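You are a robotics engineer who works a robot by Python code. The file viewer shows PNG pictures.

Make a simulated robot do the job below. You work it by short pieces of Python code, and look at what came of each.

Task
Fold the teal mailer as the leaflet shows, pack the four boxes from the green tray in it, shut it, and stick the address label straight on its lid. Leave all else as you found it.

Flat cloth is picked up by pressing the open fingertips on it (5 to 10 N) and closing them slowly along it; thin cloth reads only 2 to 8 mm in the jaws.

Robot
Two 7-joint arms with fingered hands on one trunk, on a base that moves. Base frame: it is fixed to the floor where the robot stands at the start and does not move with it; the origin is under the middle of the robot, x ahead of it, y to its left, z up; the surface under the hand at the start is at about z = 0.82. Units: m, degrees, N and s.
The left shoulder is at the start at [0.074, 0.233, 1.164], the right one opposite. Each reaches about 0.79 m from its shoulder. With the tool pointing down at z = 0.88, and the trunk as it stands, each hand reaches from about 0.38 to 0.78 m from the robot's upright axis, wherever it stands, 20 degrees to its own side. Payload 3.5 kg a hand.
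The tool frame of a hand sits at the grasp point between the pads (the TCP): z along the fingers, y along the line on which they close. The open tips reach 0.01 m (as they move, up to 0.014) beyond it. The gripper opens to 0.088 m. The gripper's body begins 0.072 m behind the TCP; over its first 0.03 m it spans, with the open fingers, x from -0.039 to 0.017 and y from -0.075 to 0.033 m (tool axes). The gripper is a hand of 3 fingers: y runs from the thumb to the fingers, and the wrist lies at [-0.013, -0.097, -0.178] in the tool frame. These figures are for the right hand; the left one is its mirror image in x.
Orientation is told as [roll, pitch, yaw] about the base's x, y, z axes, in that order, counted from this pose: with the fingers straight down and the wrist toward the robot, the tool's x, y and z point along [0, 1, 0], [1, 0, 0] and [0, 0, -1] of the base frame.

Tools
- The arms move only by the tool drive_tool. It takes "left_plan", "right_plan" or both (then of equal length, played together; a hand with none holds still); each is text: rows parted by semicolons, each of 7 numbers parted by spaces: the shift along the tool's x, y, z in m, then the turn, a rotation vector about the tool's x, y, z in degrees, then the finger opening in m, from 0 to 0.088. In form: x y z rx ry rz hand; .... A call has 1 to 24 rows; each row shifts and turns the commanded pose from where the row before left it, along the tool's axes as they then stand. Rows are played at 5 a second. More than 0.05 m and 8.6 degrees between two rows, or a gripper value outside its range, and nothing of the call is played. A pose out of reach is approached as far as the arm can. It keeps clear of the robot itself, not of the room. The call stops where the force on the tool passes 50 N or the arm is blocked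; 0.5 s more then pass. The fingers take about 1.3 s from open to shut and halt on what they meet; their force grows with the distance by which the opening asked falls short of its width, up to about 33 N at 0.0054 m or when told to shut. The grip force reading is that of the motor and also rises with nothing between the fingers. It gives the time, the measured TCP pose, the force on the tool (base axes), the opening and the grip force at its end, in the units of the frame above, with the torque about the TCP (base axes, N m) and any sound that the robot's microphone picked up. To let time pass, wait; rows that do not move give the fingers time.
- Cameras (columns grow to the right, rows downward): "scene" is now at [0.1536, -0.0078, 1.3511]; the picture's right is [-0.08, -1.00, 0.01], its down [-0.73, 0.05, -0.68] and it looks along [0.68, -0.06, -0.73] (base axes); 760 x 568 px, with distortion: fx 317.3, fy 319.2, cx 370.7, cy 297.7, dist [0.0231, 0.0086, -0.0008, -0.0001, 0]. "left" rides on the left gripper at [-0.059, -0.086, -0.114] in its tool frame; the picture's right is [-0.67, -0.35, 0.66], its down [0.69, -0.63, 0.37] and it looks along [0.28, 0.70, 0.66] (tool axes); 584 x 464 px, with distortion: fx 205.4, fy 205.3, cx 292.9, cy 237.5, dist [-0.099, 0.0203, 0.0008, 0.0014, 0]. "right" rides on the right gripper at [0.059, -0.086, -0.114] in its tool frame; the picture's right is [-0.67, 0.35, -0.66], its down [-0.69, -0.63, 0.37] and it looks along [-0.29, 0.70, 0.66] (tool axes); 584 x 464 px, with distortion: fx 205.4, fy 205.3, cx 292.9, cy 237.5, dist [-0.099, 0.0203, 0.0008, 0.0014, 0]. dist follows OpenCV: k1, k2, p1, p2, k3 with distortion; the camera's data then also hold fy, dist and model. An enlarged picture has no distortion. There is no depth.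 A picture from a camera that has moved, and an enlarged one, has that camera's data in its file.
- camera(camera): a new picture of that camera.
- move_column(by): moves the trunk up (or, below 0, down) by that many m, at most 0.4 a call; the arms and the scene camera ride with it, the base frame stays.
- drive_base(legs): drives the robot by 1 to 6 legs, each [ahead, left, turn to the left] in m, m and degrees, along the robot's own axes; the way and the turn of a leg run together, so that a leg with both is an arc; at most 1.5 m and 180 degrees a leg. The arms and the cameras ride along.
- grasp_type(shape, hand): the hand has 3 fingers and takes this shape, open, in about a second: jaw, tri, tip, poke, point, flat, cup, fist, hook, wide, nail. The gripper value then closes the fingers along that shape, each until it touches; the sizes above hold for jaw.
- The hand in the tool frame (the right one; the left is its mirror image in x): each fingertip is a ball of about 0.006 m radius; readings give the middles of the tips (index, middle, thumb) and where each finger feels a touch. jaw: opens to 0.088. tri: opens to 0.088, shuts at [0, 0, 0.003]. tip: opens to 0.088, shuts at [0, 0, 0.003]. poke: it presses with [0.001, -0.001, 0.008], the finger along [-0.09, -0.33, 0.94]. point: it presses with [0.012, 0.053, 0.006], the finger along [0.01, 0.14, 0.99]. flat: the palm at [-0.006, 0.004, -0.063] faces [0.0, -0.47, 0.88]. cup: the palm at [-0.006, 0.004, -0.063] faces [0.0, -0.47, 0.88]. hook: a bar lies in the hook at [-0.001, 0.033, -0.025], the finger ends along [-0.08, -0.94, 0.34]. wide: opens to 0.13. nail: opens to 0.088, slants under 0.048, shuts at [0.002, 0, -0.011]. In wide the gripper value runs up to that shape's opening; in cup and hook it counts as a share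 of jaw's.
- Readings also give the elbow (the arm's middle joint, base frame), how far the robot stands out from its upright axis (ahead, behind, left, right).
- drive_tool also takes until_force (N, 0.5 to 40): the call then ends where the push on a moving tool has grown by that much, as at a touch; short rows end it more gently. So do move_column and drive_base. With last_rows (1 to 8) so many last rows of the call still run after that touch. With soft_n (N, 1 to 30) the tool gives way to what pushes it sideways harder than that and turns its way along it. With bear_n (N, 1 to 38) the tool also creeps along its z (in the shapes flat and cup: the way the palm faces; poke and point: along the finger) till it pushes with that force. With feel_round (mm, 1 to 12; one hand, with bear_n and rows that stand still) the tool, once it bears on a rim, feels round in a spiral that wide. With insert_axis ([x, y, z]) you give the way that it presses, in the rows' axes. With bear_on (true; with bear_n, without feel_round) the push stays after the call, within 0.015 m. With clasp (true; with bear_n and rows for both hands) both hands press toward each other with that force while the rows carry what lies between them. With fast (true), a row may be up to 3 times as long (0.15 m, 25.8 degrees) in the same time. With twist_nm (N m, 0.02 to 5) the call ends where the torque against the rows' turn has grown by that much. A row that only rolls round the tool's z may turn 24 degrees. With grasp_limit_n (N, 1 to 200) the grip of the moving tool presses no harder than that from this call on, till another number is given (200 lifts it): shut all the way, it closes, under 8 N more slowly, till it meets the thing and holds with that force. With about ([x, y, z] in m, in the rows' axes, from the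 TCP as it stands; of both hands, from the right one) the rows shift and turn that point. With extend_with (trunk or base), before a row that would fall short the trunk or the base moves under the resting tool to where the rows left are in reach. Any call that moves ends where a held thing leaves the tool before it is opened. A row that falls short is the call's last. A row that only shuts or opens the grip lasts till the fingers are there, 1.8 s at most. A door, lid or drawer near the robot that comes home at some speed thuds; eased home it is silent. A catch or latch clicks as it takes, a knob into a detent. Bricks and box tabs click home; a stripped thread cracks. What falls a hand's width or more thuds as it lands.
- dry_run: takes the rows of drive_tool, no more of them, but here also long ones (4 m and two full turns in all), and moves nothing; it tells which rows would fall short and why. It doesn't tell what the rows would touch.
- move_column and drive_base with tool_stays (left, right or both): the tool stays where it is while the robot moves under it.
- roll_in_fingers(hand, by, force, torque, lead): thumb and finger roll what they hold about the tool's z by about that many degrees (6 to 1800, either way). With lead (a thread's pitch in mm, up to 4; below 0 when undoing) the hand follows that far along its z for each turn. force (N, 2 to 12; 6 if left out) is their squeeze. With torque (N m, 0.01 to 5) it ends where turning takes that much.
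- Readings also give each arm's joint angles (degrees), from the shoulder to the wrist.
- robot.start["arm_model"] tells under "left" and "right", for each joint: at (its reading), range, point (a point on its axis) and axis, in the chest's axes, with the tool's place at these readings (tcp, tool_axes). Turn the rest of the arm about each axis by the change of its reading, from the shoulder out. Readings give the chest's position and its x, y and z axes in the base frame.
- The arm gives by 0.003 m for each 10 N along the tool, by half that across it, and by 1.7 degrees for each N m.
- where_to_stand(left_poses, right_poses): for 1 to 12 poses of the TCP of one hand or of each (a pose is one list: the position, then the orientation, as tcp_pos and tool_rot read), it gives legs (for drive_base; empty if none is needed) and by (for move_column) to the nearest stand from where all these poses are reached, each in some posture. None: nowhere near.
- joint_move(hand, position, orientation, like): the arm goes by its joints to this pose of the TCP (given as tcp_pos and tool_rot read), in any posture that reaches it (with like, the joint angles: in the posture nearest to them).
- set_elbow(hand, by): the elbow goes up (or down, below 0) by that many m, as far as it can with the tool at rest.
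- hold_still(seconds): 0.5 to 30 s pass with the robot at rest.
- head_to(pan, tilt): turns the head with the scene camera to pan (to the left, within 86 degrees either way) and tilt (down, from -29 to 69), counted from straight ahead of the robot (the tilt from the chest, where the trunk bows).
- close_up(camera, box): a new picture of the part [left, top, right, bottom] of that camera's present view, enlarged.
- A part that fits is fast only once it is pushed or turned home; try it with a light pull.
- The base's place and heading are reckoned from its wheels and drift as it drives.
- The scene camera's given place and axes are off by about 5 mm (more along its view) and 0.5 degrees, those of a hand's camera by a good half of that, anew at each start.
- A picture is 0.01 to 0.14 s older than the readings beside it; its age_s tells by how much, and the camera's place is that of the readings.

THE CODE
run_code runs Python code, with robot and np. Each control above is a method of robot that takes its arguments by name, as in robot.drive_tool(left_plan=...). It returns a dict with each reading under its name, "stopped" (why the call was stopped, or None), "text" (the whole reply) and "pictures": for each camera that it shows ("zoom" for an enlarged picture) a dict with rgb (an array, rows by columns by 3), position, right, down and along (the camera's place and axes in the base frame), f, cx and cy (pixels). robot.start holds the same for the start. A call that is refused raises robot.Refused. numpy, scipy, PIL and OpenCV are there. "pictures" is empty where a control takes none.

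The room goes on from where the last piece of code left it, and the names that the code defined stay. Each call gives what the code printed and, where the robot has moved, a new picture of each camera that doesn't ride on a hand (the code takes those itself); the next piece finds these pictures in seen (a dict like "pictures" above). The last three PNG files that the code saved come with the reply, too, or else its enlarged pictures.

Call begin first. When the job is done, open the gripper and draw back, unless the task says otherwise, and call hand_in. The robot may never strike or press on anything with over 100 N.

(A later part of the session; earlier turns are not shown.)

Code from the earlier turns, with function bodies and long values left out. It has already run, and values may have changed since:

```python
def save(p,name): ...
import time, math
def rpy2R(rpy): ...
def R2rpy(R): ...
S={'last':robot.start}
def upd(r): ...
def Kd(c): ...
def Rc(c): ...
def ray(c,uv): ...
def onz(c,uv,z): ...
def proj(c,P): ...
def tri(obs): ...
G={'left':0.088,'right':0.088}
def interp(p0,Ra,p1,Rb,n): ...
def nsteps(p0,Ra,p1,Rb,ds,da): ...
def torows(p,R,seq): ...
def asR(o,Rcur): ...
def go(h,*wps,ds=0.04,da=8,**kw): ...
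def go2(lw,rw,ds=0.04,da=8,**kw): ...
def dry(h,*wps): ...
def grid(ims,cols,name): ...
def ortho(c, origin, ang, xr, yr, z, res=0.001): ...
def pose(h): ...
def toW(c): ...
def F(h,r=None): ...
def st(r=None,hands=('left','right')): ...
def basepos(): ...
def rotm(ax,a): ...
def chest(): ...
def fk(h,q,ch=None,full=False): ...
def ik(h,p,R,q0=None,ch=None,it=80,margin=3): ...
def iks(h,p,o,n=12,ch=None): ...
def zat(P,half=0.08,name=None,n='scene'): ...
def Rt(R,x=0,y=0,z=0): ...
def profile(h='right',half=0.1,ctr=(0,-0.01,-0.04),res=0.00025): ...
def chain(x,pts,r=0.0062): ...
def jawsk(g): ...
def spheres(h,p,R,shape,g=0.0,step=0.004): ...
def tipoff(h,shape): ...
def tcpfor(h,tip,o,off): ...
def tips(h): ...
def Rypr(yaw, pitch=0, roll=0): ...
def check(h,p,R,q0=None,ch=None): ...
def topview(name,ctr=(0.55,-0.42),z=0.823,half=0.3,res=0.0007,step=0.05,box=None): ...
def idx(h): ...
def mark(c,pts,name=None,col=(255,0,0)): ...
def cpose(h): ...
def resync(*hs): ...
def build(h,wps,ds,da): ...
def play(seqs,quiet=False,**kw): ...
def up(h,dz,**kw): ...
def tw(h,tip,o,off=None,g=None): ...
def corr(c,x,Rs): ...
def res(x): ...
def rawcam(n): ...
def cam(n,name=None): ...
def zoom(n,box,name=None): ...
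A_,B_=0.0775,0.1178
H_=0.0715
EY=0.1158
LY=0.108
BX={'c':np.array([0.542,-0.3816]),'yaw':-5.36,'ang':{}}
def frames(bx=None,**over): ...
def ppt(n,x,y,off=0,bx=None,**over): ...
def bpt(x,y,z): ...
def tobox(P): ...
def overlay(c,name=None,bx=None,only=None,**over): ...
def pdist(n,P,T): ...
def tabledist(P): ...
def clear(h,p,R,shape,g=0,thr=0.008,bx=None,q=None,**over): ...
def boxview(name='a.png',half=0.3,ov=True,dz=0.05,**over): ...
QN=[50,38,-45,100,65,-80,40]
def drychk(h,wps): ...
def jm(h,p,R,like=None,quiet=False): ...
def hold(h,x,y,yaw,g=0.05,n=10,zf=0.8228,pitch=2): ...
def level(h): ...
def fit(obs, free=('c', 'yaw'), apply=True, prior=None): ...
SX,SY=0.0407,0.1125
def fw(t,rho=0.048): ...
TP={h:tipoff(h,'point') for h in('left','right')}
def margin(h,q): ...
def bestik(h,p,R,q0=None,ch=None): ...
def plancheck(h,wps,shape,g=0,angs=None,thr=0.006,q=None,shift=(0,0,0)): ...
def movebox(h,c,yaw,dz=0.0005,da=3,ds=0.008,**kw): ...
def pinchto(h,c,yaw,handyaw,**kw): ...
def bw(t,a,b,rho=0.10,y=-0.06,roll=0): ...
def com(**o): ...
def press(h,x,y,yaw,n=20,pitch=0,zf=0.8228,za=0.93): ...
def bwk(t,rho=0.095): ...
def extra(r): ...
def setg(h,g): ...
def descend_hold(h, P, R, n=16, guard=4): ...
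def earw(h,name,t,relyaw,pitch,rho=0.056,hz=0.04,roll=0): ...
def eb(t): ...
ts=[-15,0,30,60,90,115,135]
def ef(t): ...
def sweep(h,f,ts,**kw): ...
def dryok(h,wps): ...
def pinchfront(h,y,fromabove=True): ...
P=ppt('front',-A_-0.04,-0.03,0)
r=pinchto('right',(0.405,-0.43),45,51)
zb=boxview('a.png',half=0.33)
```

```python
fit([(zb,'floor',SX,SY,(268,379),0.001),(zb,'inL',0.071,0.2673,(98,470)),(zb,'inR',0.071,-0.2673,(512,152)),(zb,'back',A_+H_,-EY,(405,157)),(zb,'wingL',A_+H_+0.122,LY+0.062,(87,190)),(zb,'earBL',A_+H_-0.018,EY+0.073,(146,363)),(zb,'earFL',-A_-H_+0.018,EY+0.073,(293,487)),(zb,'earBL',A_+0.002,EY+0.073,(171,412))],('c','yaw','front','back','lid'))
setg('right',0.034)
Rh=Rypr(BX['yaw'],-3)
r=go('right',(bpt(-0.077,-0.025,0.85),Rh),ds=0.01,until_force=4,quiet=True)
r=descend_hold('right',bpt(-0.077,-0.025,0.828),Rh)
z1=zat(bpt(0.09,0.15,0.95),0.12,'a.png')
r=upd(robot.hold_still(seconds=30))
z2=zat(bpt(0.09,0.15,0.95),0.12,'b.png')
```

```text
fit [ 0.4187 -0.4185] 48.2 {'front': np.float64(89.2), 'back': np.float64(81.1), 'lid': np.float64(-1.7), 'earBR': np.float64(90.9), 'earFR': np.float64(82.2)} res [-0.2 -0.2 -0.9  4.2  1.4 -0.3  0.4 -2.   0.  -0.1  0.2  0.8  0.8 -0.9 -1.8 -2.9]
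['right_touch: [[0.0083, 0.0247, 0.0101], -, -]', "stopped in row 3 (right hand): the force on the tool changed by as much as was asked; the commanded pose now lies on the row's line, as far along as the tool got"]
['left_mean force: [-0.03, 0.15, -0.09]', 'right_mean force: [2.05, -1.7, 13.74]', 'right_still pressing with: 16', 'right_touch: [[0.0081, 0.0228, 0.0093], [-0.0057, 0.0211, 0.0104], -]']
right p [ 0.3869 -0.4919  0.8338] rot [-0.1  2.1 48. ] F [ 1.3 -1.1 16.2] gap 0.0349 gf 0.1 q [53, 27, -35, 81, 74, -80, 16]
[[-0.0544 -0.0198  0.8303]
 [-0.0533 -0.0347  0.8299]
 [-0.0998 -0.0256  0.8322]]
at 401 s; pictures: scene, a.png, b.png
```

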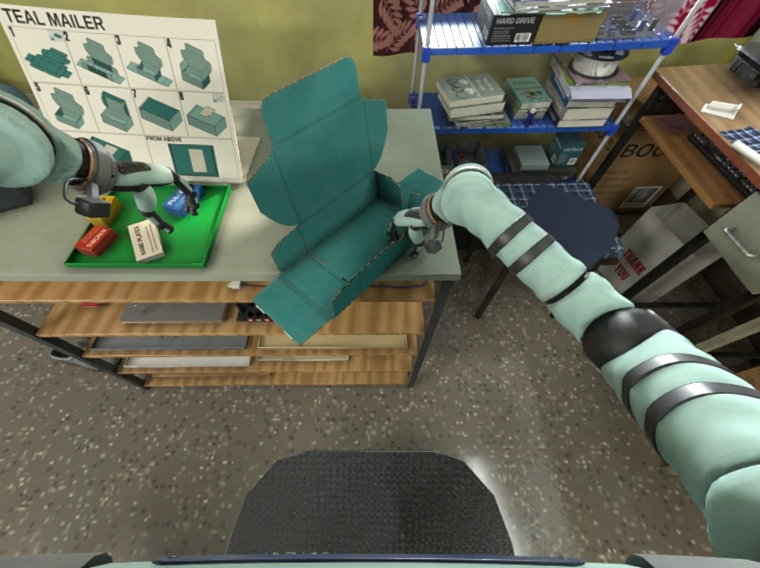

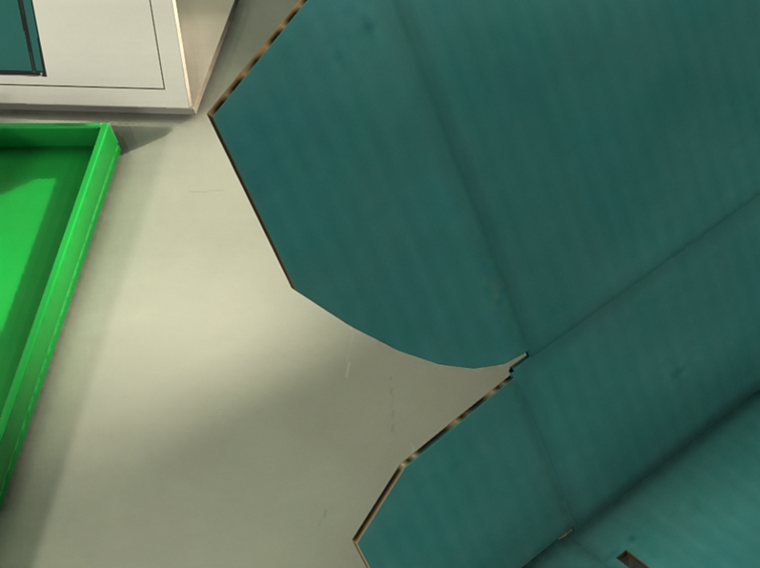

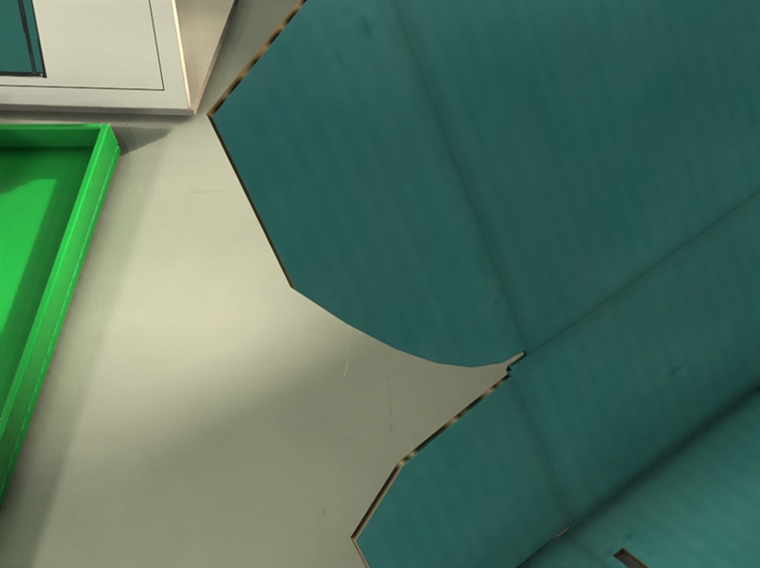

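```python
r=upd(robot.grasp_type(shape='point',hand='left'));G['left']=0.088
TP['left']=idx('left');print(TP['left'])
KB=np.array([(-20,-115,32),(0,-115,32),(45,-105,30),(90,-92,22),(135,-88,15)])
def eb(t): return earw('left','earBL',t,*[np.interp(t,KB[:,0],KB[:,i]) for i in (1,2)],rho=0.055,hz=0.036)
KF=np.array([(-20,-104,8),(0,-104,8),(45,-100,8),(90,-95,8),(135,-92,5)])
def ef(t): return earw('left','earFL',t,*[np.interp(t,KF[:,0],KF[:,i]) for i in (1,2)],hz=0.046,rho=0.053)
plancheck('left',[eb(t) for t in ts],'point',angs=[dict(earBL=max(t,0)) for t in ts],q=S['last']['left_joint angles'])
plancheck('left',[ef(t) for t in ts],'point',angs=[dict(earFL=max(t,0),earBL=90) for t in ts],q=QN)
print(tips('left')[0],eb(-20)[0])
print(dryok('left',[tw('left',bpt(0.15,0.19,0.90),eb(-20)[1])]+[eb(t) for t in (-20,0,45,90,134)]))
```

```text
[-0.0106  0.0547 -0.0014]
0 e0.000 [38, 54, -38, 71, 152, -58, -74] elb [0.03 0.03 1.  ] []
1 e0.000 [36, 56, -38, 76, 151, -55, -73] elb [0.02 0.04 1.  ] ['index-earBL -1']
2 e0.000 [33, 61, -42, 92, 140, -35, -68] elb [-0.01  0.06  1.01] ['index-earBL -1']
3 e0.000 [46, 69, -64, 104, 121, -8, -51] elb [0.02 0.07 1.06] ['index-earBL -1']
4 e0.000 [86, 66, -113, 110, 136, 24, -57] elb [0.1  0.02 1.17] ['index-earBL -0']
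5 e0.000 [95, 60, -120, 107, 148, 25, -59] elb [ 0.12 -0.01  1.19] ['index-earBL -0']
6 e0.000 [100, 55, -124, 104, 156, 23, -59] elb [ 0.14 -0.03  1.21] ['index-earBL 0']
0 e0.000 [34, 50, -41, 127, 67, -68, 30] elb [0.01 0.02 0.97] []
1 e0.000 [34, 52, -40, 126, 69, -66, 27] elb [0.01 0.03 0.98] ['index-earFL -2']
2 e0.000 [34, 54, -38, 124, 71, -65, 26] elb [0.01 0.04 0.99] ['index-earFL -1']
3 e0.000 [36, 53, -38, 120, 70, -65, 26] elb [0.02 0.03 0.99] ['index-earFL 0']
4 e0.000 [38, 49, -39, 116, 68, -67, 30] elb [0.03 0.01 0.98] ['index-earFL -0']
5 e0.000 [43, 45, -41, 112, 67, -71, 34] elb [ 0.05 -0.01  0.98] ['index-earFL -1']
6 e0.000 [45, 42, -42, 110, 66, -74, 39] elb [ 0.07 -0.03  0.98] ['index-earFL -1']
[ 0.3715 -0.1453  0.9705] [ 0.3601 -0.1814  0.8229]
True
at 403 s; pictures: scene
```

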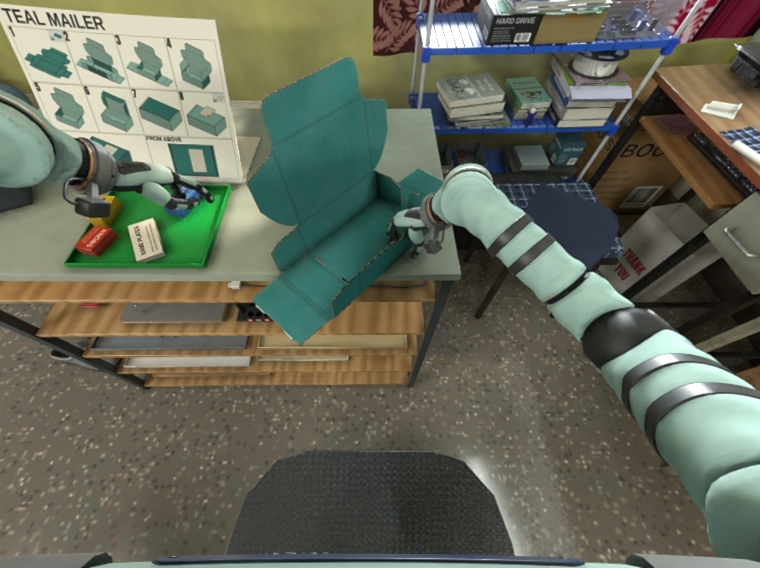

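```python
r=go('left',tw('left',bpt(0.16,0.195,0.93),eb(-20)[1]),ds=0.025);assert r['ok']
r=go('left',tw('left',bpt(0.14,0.185,0.865),eb(-20)[1]),eb(-20),ds=0.012,until_force=3);assert r['ok']
sweep('left',eb,[-10,0,10,20,30,40]);sweep('left',eb,[50,60,70,80,90]);sweep('left',eb,[100,110,118,126,133])
za=boxview('a.png',half=0.22,earBL=133)
sweep('left',eb,[120,105,90,75,60])
zb=boxview('b.png',half=0.22,earBL=90)
```

```text
['right_still pressing with: 16', 'right_touch: [[0.008, 0.0253, 0.0102], [-0.0055, 0.0218, 0.0101], -]']
left p [ 0.3706 -0.1235  0.9002] rot [ -0.1 -32.1 -66.6] F [-0.5  0.2  0.3] gap 0.0807 gf 0.1 q [41, 62, -33, 70, 158, -69, -65]
['right_still pressing with: 16', 'right_touch: [[0.008, 0.0234, 0.0096], [-0.0069, 0.0212, 0.01], -]']
left p [ 0.3586 -0.1818  0.8235] rot [ -0.3 -31.9 -66.6] F [ 0.  -0.4  0. ] gap 0.0807 gf 0.2 q [34, 47, -23, 71, 139, -67, -64]
40 F [-0.6  0.9 -0.7] [[-0.0161, 0.0567, 0.0046], None, None] [0.053  0.1656 0.8601] [24, 53, -27, 96, 118, -41, -50]
90 F [-0.9  0.6  0.2] [[-0.009, 0.0578, 0.0035], None, None] [0.0273 0.1234 0.8632] [30, 53, -36, 110, 61, -38, 14]
133 F [-1.   0.   0.8] [[-0.0095, 0.0583, 0.0041], None, None] [0.0372 0.0825 0.8634] [39, 47, -38, 104, 60, -53, 26]
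60 F [-0.   0.4  0.8] None [0.0405 0.1508 0.8606] [33, 63, -45, 104, 101, -20, -32]
at 419 s; pictures: scene, a.png, b.png
```

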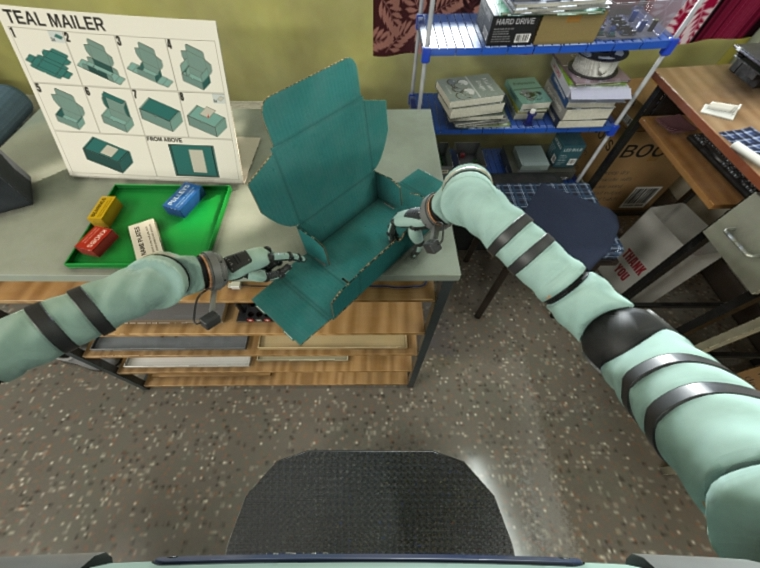

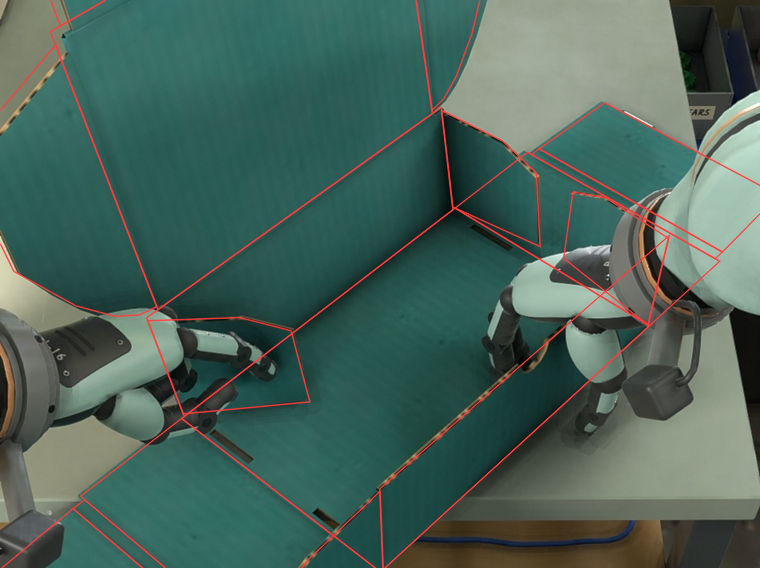

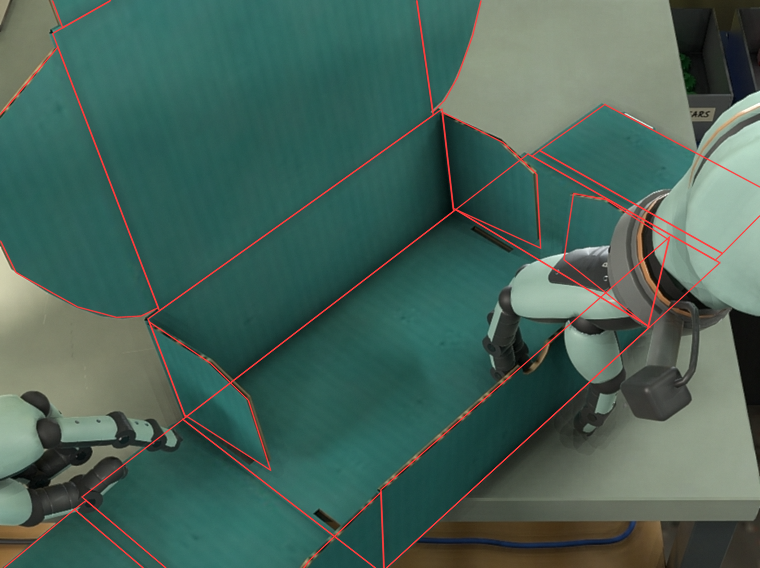

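```python
BX['ang']['earBL']=89
w=[tw('left',bpt(0.0,0.21,0.915),ef(-20)[1]),tw('left',bpt(-0.108,0.18,0.915),ef(-20)[1]),tw('left',bpt(-0.106,0.169,0.87),ef(-20)[1])]
assert dryok('left',w+[ef(t) for t in (0,45,90,133)])
r=go('left',*w[:2],ds=0.03);assert r['ok']
r=go('left',w[2],ds=0.012,until_force=3);assert r['ok']
TP['left']=idx('left')
sweep('left',ef,[-10,0,10,20,30,40]);sweep('left',ef,[50,60,70,80,90]);sweep('left',ef,[100,110,118,126,133])
za=boxview('a.png',half=0.22,earFL=133)
sweep('left',ef,[118,102,86,70,55])
zb=boxview('b.png',half=0.22,earFL=90)
```

```text
['right_still pressing with: 16', 'right_touch: [[0.0071, 0.0254, 0.0119], -, -]']
left p [ 0.1928 -0.3299  0.9081] rot [  0.2  -8.  -55.5] F [ 0.1  0.1 -0.3] gap 0.0808 gf 0.0 q [51, 64, -54, 136, 67, -61, 46]
['right_still pressing with: 16', 'right_touch: [[0.0082, 0.0238, 0.0101], -, -]']
left p [ 0.2022 -0.3366  0.8626] rot [  0.   -7.9 -56.1] F [-0.2 -1.  -0.8] gap 0.0808 gf 0.1 q [46, 60, -57, 130, 60, -57, 40]
40 F [-1.5 -0.9  0.3] [[-0.0079, 0.0551, 0.0012], None, None] [-0.0505  0.1625  0.8683] [47, 64, -56, 124, 65, -50, 34]
90 F [-0.4 -0.  -0.6] [[-0.0075, 0.0591, 0.0044], None, None] [-0.0252  0.1232  0.8667] [50, 59, -56, 117, 64, -54, 38]
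133 F [-0.   2.1  0.1] [[-0.0156, 0.0567, -0.0025], None, None] [-0.0332  0.0862  0.8683] [56, 51, -58, 111, 65, -62, 46]
55 F [0.1 1.1 0.5] None [-0.0389  0.1533  0.8687] [48, 63, -56, 122, 65, -51, 35]
at 431 s; pictures: scene, a.png, b.png
```

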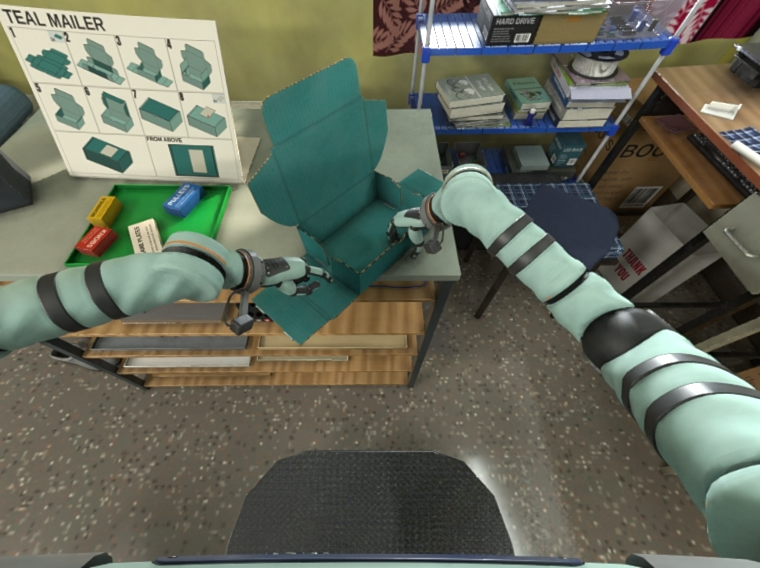

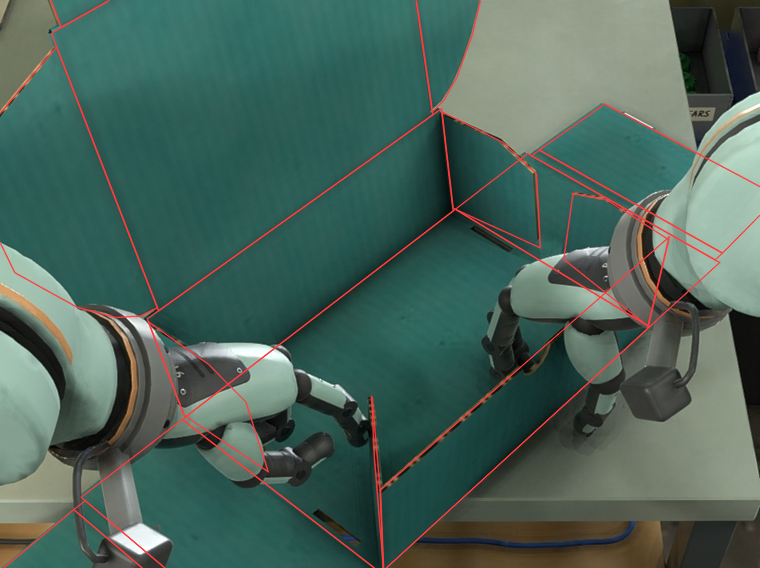

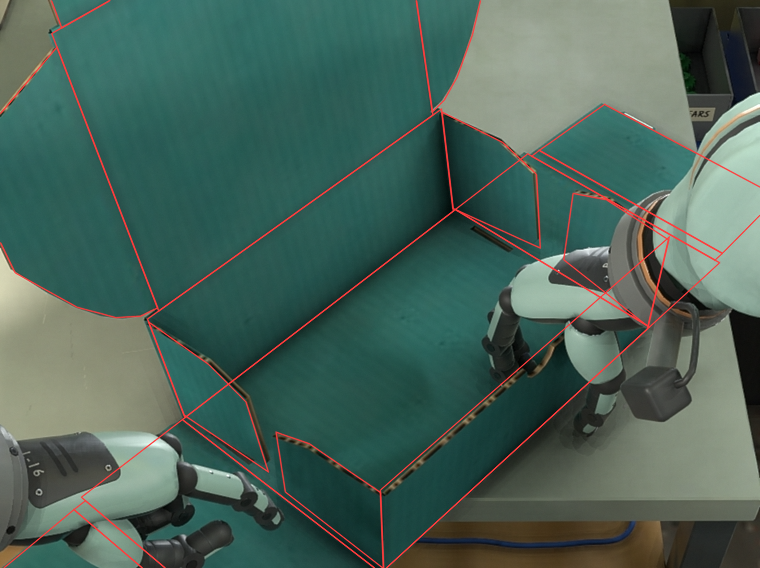

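```python
BX['ang']['earFL']=88
r=go('left',tw('left',bpt(-0.02,0.22,0.90),None),tw('left',bpt(0.0,0.33,0.90),Rypr(-90+BX['yaw'],20)),quiet=True)
r=upd(robot.grasp_type(shape='jaw',hand='left'));G['left']=0.088
setg('left',0.088);print(S['last']['left_fingertips'])
def foff(h,g): return np.array([0.002 if h=='left' else -0.002,0.006+g/2,0.003])
def side_a(h,t,rho=0.056,x=0.0):
    n=h[0].upper();s=1 if n=='L' else -1
    pit=np.interp(t,[0,25,60,90],[66,60,38,22])
    return tw(h,ppt('out'+n,x,s*(B_+rho),-0.0076,**{'out'+n:t}),Rypr(-s*90+BX['yaw'],pit),foff(h,0.088),0.088)
def side_b(h,ph,d=0.044,x=0.0,base=90,slack=None):
    n=h[0].upper();s=1 if n=='L' else -1
    a={'out'+n:base,'sp'+n:ph/2,'in'+n:ph/2}
    Pf=ppt('in'+n,x,s*(B_+0.0815+d),-0.0076,**a)
    pit=np.interp(ph,[0,60,100,140,170],[22,20,16,8,0])
    if slack is None: slack=np.interp(ph,[0,60,80,100,115,180],[0.08,0.03,0.014,0.005,0.001,0.0])
    L=(B_+0.0076+slack-s*tobox(Pf)[1])/math.cos(math.radians(pit))
    g=float(np.clip(L-0.012,0.0,0.088))
    return tw(h,Pf,Rypr(-s*90+BX['yaw'],pit),foff(h,g),g)
def sang(n,ph): return {'out'+n:90,'sp'+n:ph/2,'in'+n:ph/2}
ths=[0,20,45,70,90]
plancheck('left',[side_a('left',t) for t in ths],'jaw',0.088,angs=[{'outL':t} for t in ths],q=S['last']['left_joint angles'])
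q=None
for ph in (0,30,60,80,100,120,140,160,180):
    w=side_b('left',ph);print(ph,'g %.3f'%w[2],tobox(w[0]),end=' ');plancheck('left',[w],'jaw',w[2],angs=[sang('L',ph)],q=[50,55,-55,115,65,-55,35],thr=0.004)
```

```text
[[-0.0057, 0.0494, 0.0023], [0.0093, 0.0505, 0.0031], [-0.0002, -0.0508, 0.0007]]
0 e0.000 [8, 31, -31, 83, -8, 43, 13] elb [-0.11 -0.04  0.88] ['index-outL -3', 'middle-outL -7', 'index-spL -4', 'middle-spL -3', 'index-inL -8', 'middle-inL -7', 'palm-inL -8']
1 e0.000 [7, 35, -31, 93, -5, 30, 19] elb [-0.11 -0.02  0.89] ['index-outL 1', 'middle-outL -7', 'index-spL 1', 'middle-spL -7', 'index-inL 3', 'middle-inL -7']
2 e0.000 [11, 46, -35, 109, 4, 2, 33] elb [-0.09  0.02  0.93] ['index-outL 1', 'middle-outL -4', 'index-spL 4', 'middle-spL -3', 'middle-inL -3']
3 e0.000 [26, 57, -45, 118, 21, -23, 46] elb [-0.03  0.05  0.98] ['index-outL 1', 'middle-outL -1', 'middle-spL -1', 'middle-inL 1']
4 e0.000 [42, 60, -54, 119, 37, -38, 50] elb [0.03 0.05 1.03] ['index-outL 1', 'middle-outL 0', 'middle-spL 2', 'middle-inL 5', 'index-earFL 1', 'middle-earBL 2']
0 g 0.074 [-0.002   0.1665  0.9336] 0 e0.000 [44, 61, -44, 124, 54, -50, 46] elb [0.03 0.05 1.04] ['index-inL 1', 'middle-inL 0']
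30 g 0.074 [-0.002   0.1414  0.9321] 0 e0.000 [48, 57, -46, 120, 56, -52, 45] elb [0.06 0.03 1.04] ['index-inL 1', 'middle-inL 0']
60 g 0.069 [-0.002   0.1185  0.9195] 0 e0.000 [50, 52, -48, 114, 56, -53, 44] elb [0.07 0.01 1.03] ['index-inL 1', 'middle-inL -0']
80 g 0.060 [-0.002   0.1059  0.9079] 0 e0.000 [52, 49, -49, 110, 57, -54, 43] elb [ 0.08 -0.    1.02] ['index-inL 1', 'middle-inL -0']
100 g 0.054 [-0.002   0.0995  0.8938] 0 e0.000 [53, 48, -51, 107, 57, -54, 42] elb [ 0.09 -0.01  1.02] ['index-inL 0', 'middle-inL 0']
120 g 0.047 [-0.002   0.0983  0.8804] 0 e0.000 [55, 46, -53, 105, 61, -57, 41] elb [ 0.09 -0.02  1.02] ['thumb-outL 2', 'index-inL 0', 'middle-inL 0', 'thumb-earFL 2']
140 g 0.038 [-0.002   0.1015  0.8684] 0 e0.000 [57, 46, -55, 103, 64, -60, 41] elb [ 0.1  -0.02  1.03] ['thumb-outL 1', 'index-inL -0', 'middle-inL -0', 'thumb-earFL 1']
160 g 0.026 [-0.002   0.1069  0.8598] 0 e0.000 [59, 45, -57, 101, 69, -64, 42] elb [ 0.11 -0.03  1.04] ['thumb-outL 1', 'thumb-spL 3', 'index-inL -0', 'middle-inL 0', 'thumb-earFL 1']
180 g 0.011 [-0.002   0.1138  0.854 ] 0 e0.000 [60, 45, -58, 100, 71, -66, 42] elb [ 0.11 -0.03  1.04] ['thumb-outL 1', 'index-inL -0', 'middle-inL -0', 'thumb-earFL 1']
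at 434 s; pictures: scene
```

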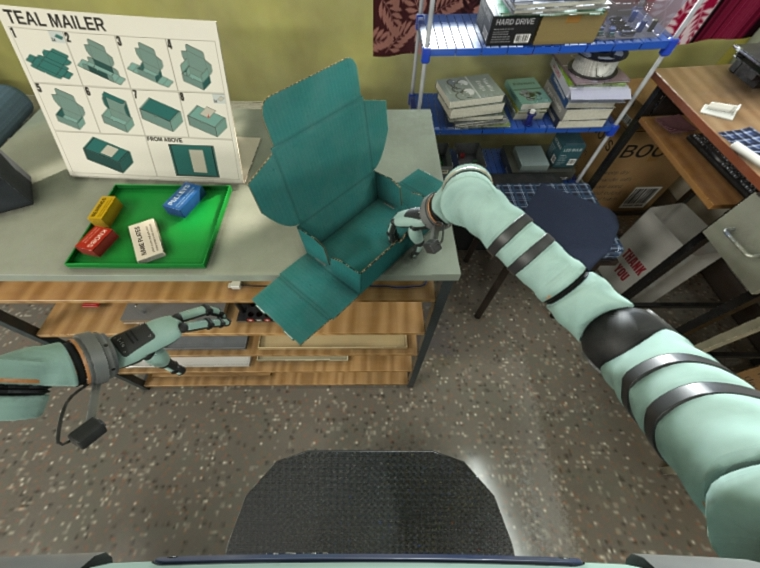

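```python
Ra=side_a('left',0)[1];fo=foff('left',0.088)
w=[tw('left',bpt(0,0.31,0.85),Ra,fo),tw('left',bpt(0,0.30,0.782),Ra,fo),tw('left',bpt(0,0.176,0.782),Ra,fo)]
assert dryok('left',w+[side_a('left',t) for t in (0,45,90)]+[side_b('left',p)[:2] for p in (0,90,180)])
r=go('left',*w,ds=0.025);assert r['ok']
sa=lambda t:side_a('left',t)
sweep('left',sa,[-15,-8,0,8,16,24,32,40]);print(F('right'))
za=boxview('a.png',half=0.22,outL=40)
sweep('left',sa,[48,56,64,72,80,86]);print(F('right'))
zb=boxview('b.png',half=0.22,outL=86)
```

```text
['right_still pressing with: 16', 'right_touch: [[0.0077, 0.0241, 0.0102], [-0.0065, 0.022, 0.0099], -]']
left p [ 0.2694 -0.289   0.738 ] rot [  0.4 -65.7 -42.2] F [ 0.6 -0.2  0.1] gap 0.0809 gf 0.0 q [8, 27, -29, 76, -16, 50, 13]
40 F [ 0.3  0.7 -1.3] [None, [0.0089, 0.0616, -0.0103], None] [-0.0062  0.1662  0.851 ] [8, 43, -32, 107, -4, 8, 35]
[ 0.7966  1.3362 14.5   ]
86 F [-1.2  0.6 -2.1] [None, [0.0092, 0.0609, -0.0085], None] [-0.0062  0.1315  0.8783] [40, 62, -54, 120, 31, -35, 53]
[-1.0676  0.1425 15.7   ]
at 451 s; pictures: scene, a.png, b.png
```

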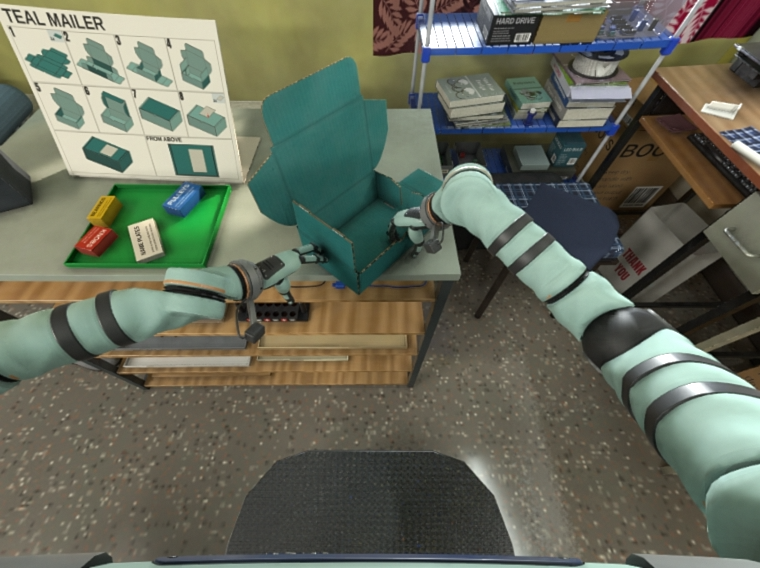

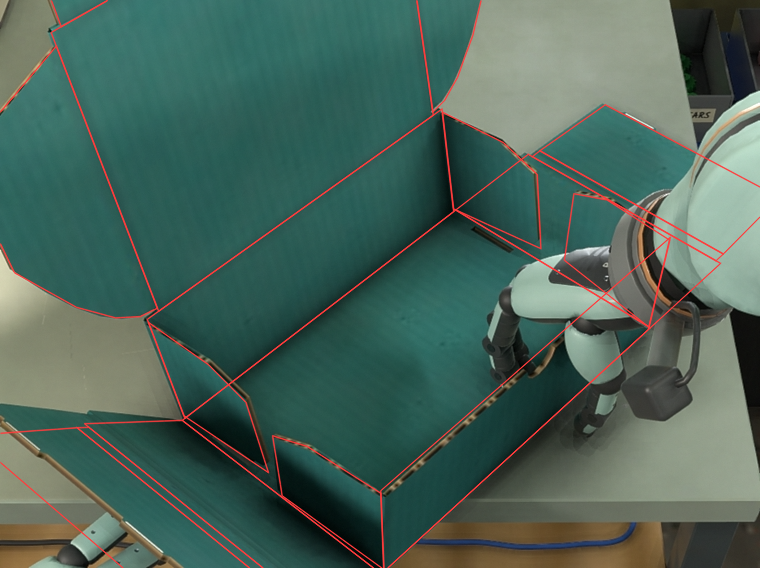

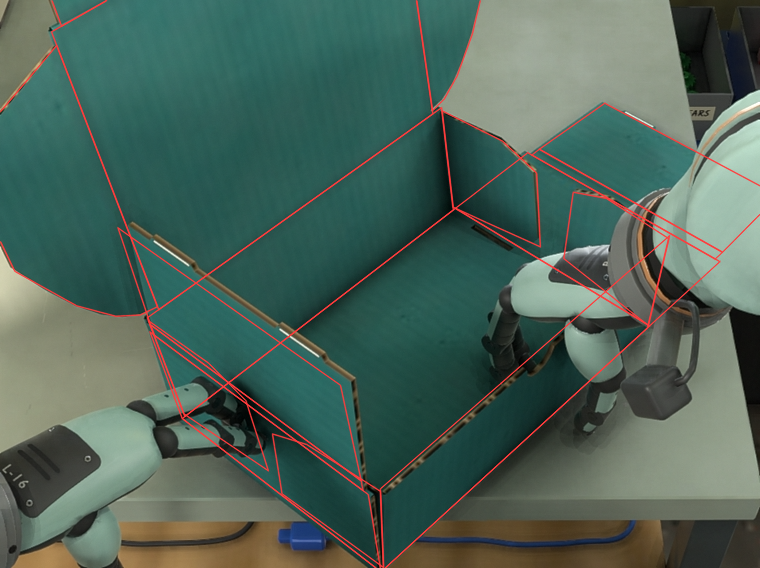

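```python
w=side_b('left',0);p0=bpt(0,B_+0.0125,0.94)
r=go('left',tw('left',p0,w[1],fo),ds=0.008)
r=go('left',tw('left',p0,w[1],foff('left',0.074),0.074)+(3,),quiet=True)
def sb(ph):
    return side_b('left',ph)
def gsteps(ws,h):
    out=[];g=G[h]
    for w in ws:
        if abs(w[2]-g)>=0.0035 or w[2]==0: g=w[2]
        # keep the finger point where planned for the opening really used
        out.append((w[0]+w[1]@(foff(h,w[2])-foff(h,g)),w[1],g,1))
    return out
def rollseq(h,phs,**kw):
    r=go(h,*gsteps([side_b(h,p,**kw) for p in phs],h),quiet=True)
    print(phs[-1],'F',np.round(F(h),1),r.get(h+'_touch'),'gap',r[h+'_finger_gap'],r[h+'_finger_force'],[l for l in extra(r) if 'touch' not in l and 'pressing' not in l]);print(tobox(tips(h)))
    return r
r=rollseq('left',[0,8,16,24,32,40,48])
za=boxview('a.png',half=0.2,**sang('L',48))
r=rollseq('left',[56,64,72,80,88,96])
zb=boxview('b.png',half=0.2,**sang('L',96));cam('left','c.png');
```

```text
['left_touch: [-, [0.0057, 0.0569, 0.0029], -]', 'right_still pressing with: 16', 'right_touch: [[0.008, 0.0237, 0.0097], [-0.0057, 0.0221, 0.0102], -]']
left p [ 0.2862 -0.3014  0.9242] rot [  0.3 -21.8 -41.7] F [0.6 1.  0.1] gap 0.0808 gf 0.0 q [50, 68, -55, 127, 45, -42, 56]
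48 F [-0.7  1.3 -0.3] [[-0.0083, 0.0481, 0.009], [0.0059, 0.0449, 0.0101], None] gap 0.0741 0.0 []
[[-0.0079  0.0875  0.9365]
 [ 0.0073  0.0867  0.9382]
 [-0.0019  0.1686  0.9082]]
96 F [ 0.3 -0.5  1.8] [None, [0.0086, 0.0322, 0.0103], None] gap 0.0535 0.1 []
[[-0.0067  0.0687  0.9048]
 [ 0.0075  0.0681  0.9047]
 [-0.0019  0.1315  0.8861]]
at 460 s; pictures: scene, a.png, b.png, c.png
```

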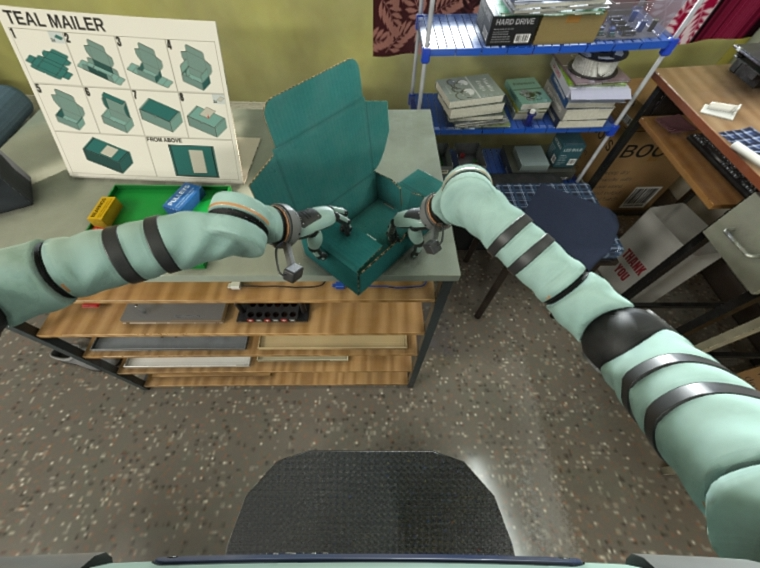

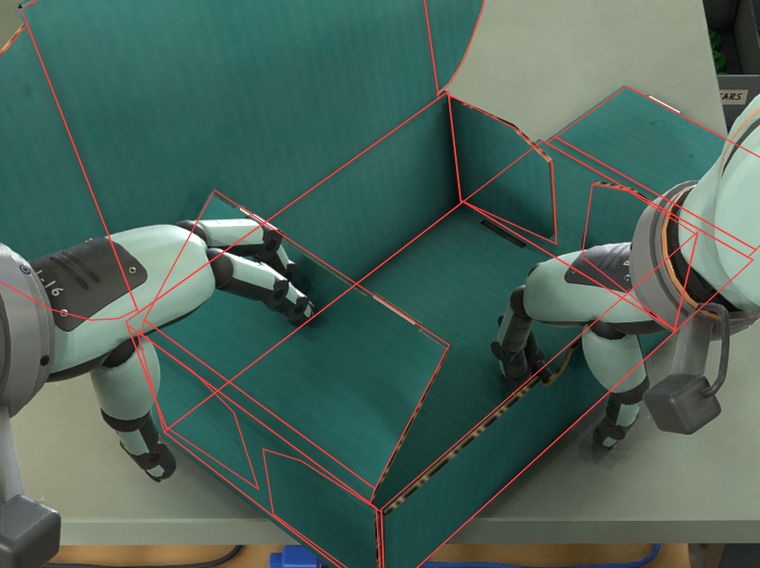

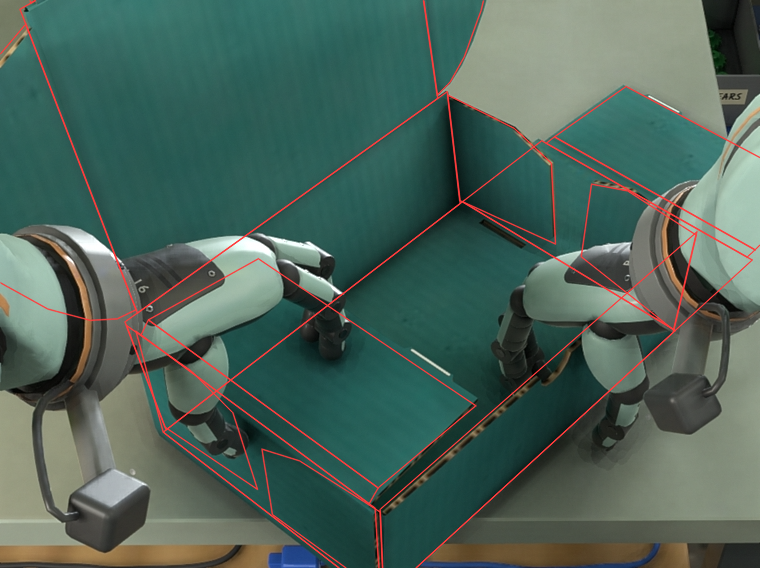

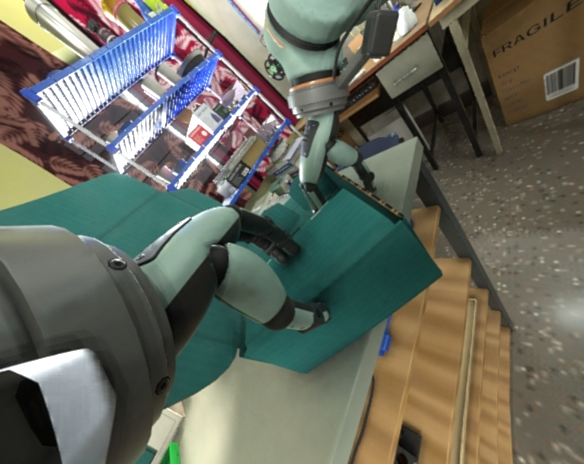

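```python
r=rollseq('left',[104,112,120,128,136])
za=boxview('a.png',half=0.2,**sang('L',136))
if r['ok'] and np.linalg.norm(F('left'))<8:
    r=rollseq('left',[144,152,160,166])
    zb=boxview('b.png',half=0.2,**sang('L',166));cam('right','c.png');
```

```text
136 F [-0.4  0.9  5. ] [[-0.0052, 0.0187, 0.0048], None, [-0.0004, -0.0195, 0.0019]] gap 0.0387 0.0 []
[[-0.0052  0.0782  0.8735]
 [ 0.009   0.0763  0.8757]
 [ 0.0006  0.1243  0.8689]]
166 F [ 1.7 -2.1  5.5] [[-0.0049, 0.0153, 0.0031], None, [0.0, -0.0125, 0.0019]] gap 0.0298 8.7 []
[[-0.0062  0.0886  0.8585]
 [ 0.0078  0.0854  0.8583]
 [-0.001   0.1244  0.8582]]
at 464 s; pictures: scene, a.png, b.png, c.png
```

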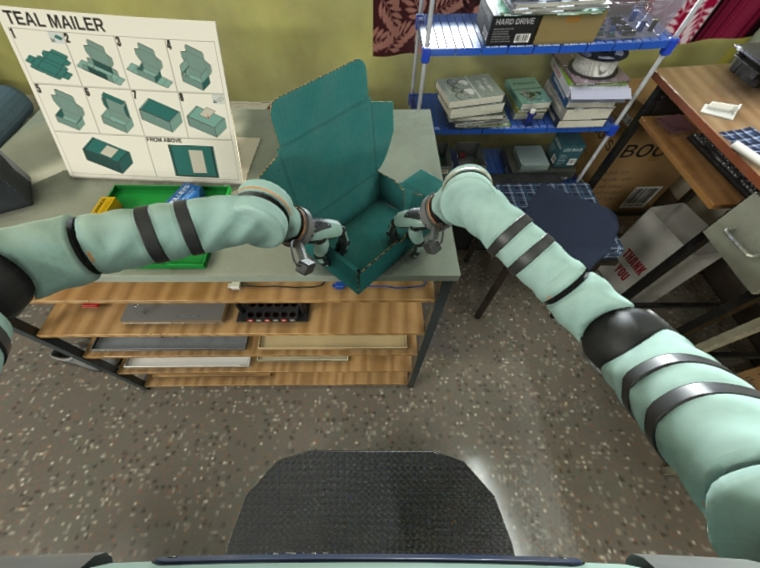

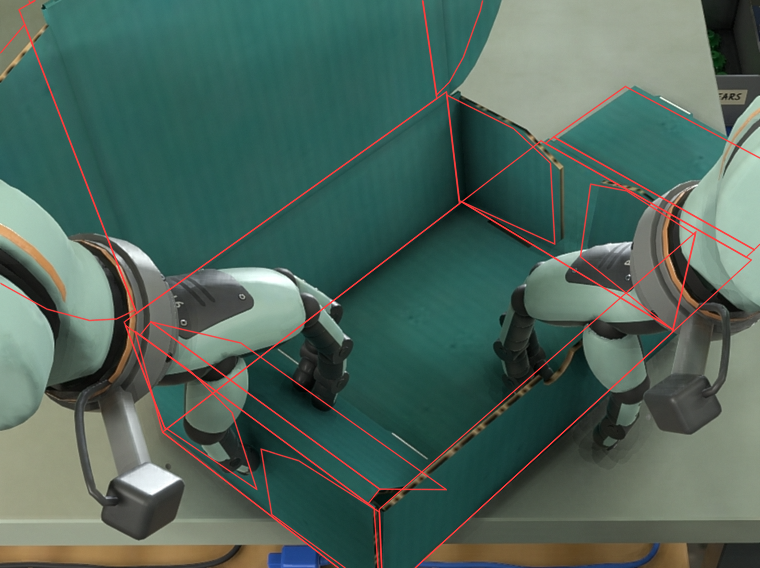

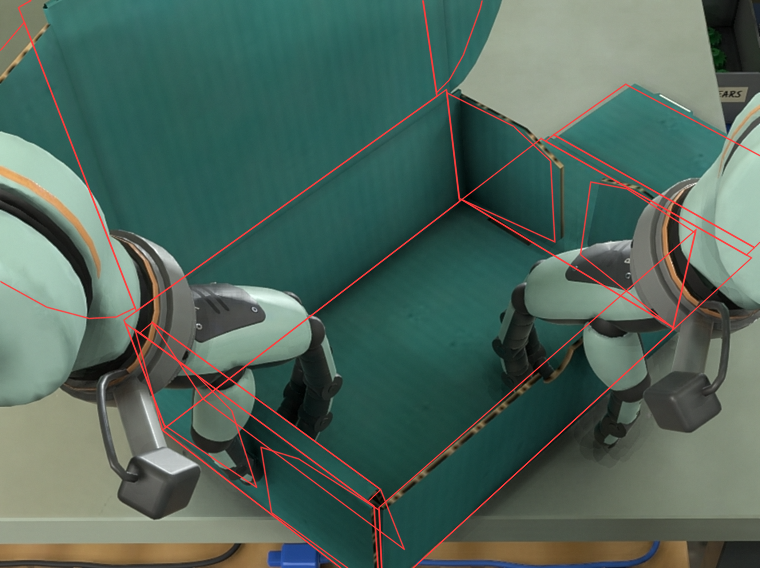

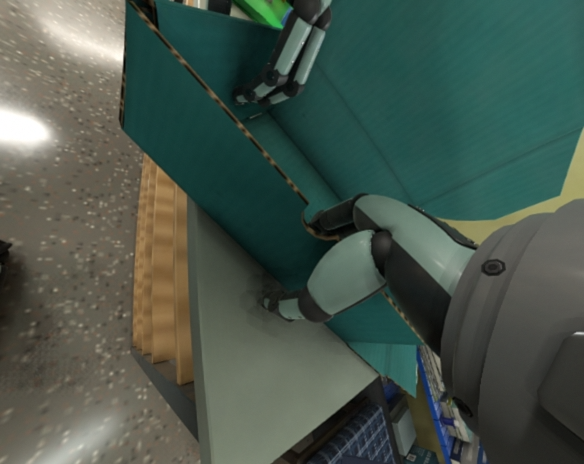

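```python
Rp=Rypr(-90+BX['yaw'],0)
for g,y,z in ((0.018,0.110,0.858),(0.011,0.1125,0.857),(0.0,0.1138,0.857)):
    r=go('left',(bpt(-0.002,y,z),Rp,g,1),(None,None,None,2),quiet=True)
    print(g,'F',np.round(F('left'),1),'gap',r['left_finger_gap'],r['left_finger_force'],[l for l in extra(r) if 'pressing' not in l and 'mean' not in l]);print(tobox(tips('left')))
zb=boxview('a.png',half=0.2,**sang('L',180));cam('right','b.png');zat(bpt(0,0.11,0.84),0.07,'c.png','right');
```

```text
0.018 F [0.2 0.1 3.4] gap 0.019 8.3 ['left_touch: [[-0.0052, 0.0118, 0.0038], [0.0088, 0.0122, 0.0034], [-0.0004, -0.0099, 0.0023]]', 'right_touch: [[0.0086, 0.024, 0.0097], [-0.0068, 0.0217, 0.0101], -]']
[[-0.0061  0.0949  0.8575]
 [ 0.0082  0.0927  0.8575]
 [-0.0012  0.1231  0.8583]]
0.011 F [-1.1  2.   4. ] gap 0.0135 23.8 ['left_touch: [[-0.0065, 0.0087, 0.0033], [0.0092, 0.008, 0.0024], [-0.0002, -0.0062, 0.0013]]', 'right_touch: [[0.0082, 0.0236, 0.0099], [-0.0056, 0.0218, 0.0104], -]']
[[-0.005   0.101   0.8541]
 [ 0.0088  0.0999  0.8556]
 [ 0.0003  0.1212  0.8565]]
0.0 F [-0.8  1.   3.1] gap 0.011 33.0 ['left_touch: [[-0.0046, 0.0074, 0.0031], [0.0093, 0.0075, 0.0025], [0.0002, -0.0048, 0.0012]]', 'right_touch: [[0.008, 0.0241, 0.0113], -, -]']
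[[-0.0053  0.1023  0.855 ]
 [ 0.0097  0.102   0.856 ]
 [ 0.0008  0.1211  0.8572]]
at 467 s; pictures: scene, a.png, b.png, c.png
```

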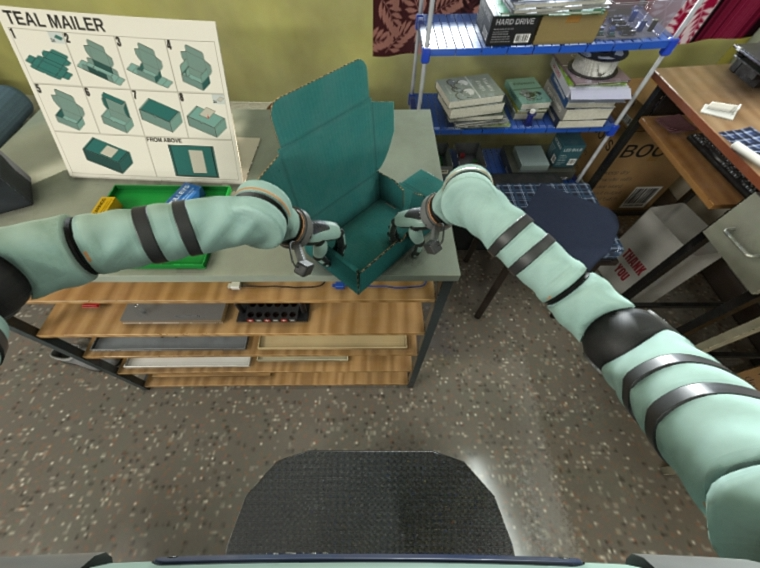

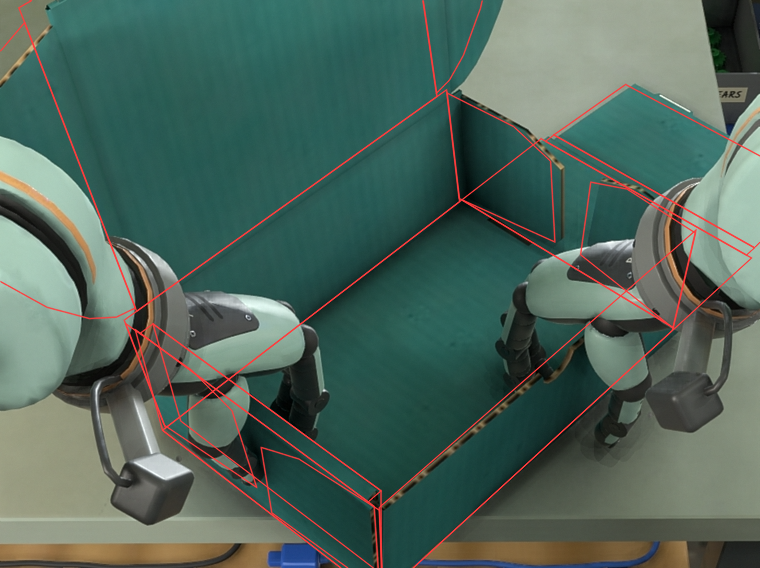

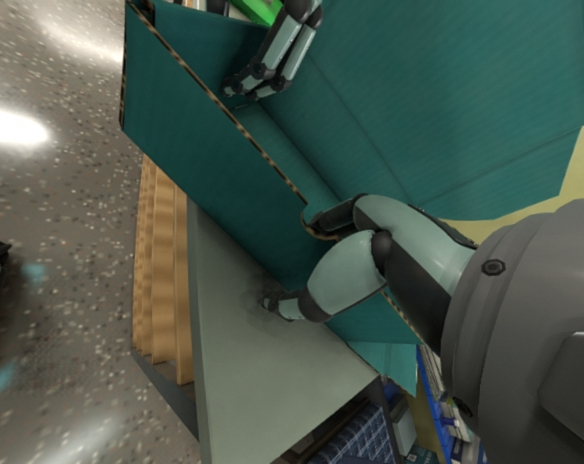

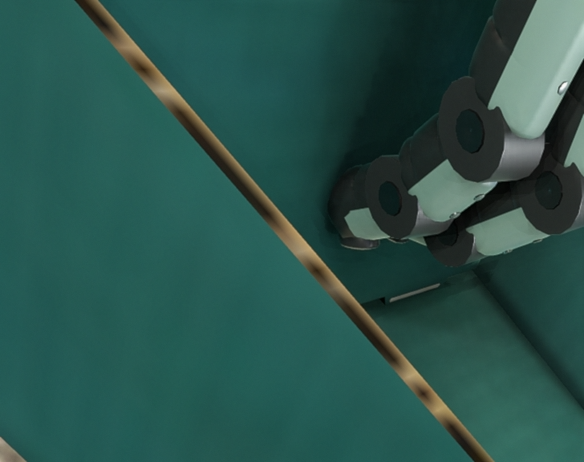

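```python
def show(h,r): print('F',np.round(F(h),1),'gap',r[h+'_finger_gap'],r[h+'_finger_force'],[l for l in extra(r) if 'pressing' not in l and 'mean' not in l]);print(tobox(tips(h)))
r=go('left',(bpt(-0.002,0.111,0.857),Rp,0.02,1),(None,None,None,2),quiet=True);show('left',r)
r=go('left',(bpt(-0.002,0.110,0.840),Rp,0.02,4),until_force=10,quiet=True);show('left',r)
r=go('left',(bpt(-0.002,0.1135,0.8415),Rp,0.0,1),(None,None,None,4),quiet=True);show('left',r)
zb=boxview('a.png',half=0.2,**sang('L',180));zat(bpt(0,0.11,0.84),0.07,'c.png','right');
```

```text
F [ 0.6 -0.4  2.2] gap 0.0227 0.1 ['left_touch: [[-0.0046, 0.0116, 0.0046], [0.0091, 0.0115, 0.0042], [0.0004, -0.0093, 0.0012]]', 'right_touch: [[0.0083, 0.0242, 0.0109], -, -]']
[[-0.0047  0.0961  0.8534]
 [ 0.0093  0.095   0.8541]
 [-0.0001  0.1255  0.8557]]
['left_touch: [[-0.005, 0.0039, 0.0018], -, [-0.0011, -0.0062, 0.001]]', 'right_still pressing with: 16', 'right_touch: [[0.0089, 0.0236, 0.0094], [-0.0061, 0.0218, 0.0086], -]', "stopped in row 3 (left hand): the force on the tool changed by as much as was asked; the commanded pose now lies on the row's line, as far along as the tool got"]
F [-6.   4.2  4.1] gap 0.0151 11.2 ['left_touch: [[-0.005, 0.0039, 0.0018], -, [-0.0011, -0.0062, 0.001]]', 'right_touch: [[0.0089, 0.0236, 0.0094], [-0.0061, 0.0218, 0.0086], -]', "stopped in row 3 (left hand): the force on the tool changed by as much as was asked; the commanded pose now lies on the row's line, as far along as the tool got"]
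[[-0.0047  0.1031  0.8508]
 [ 0.008   0.101   0.8519]
 [ 0.0008  0.1218  0.852 ]]
F [-4.8  9.2 22.5] gap 0.0124 33.1 ['left_touch: [[-0.0042, 0.0051, 0.0004], [0.0078, 0.0053, -0.0001], [-0.0001, -0.0046, -0.0001]]', 'right_touch: [[0.0078, 0.0251, 0.01], [-0.0066, 0.0224, 0.0091], -]']
[[-0.006   0.1058  0.8495]
 [ 0.0072  0.1054  0.8506]
 [-0.0008  0.1213  0.8498]]
at 471 s; pictures: scene, a.png, c.png
```

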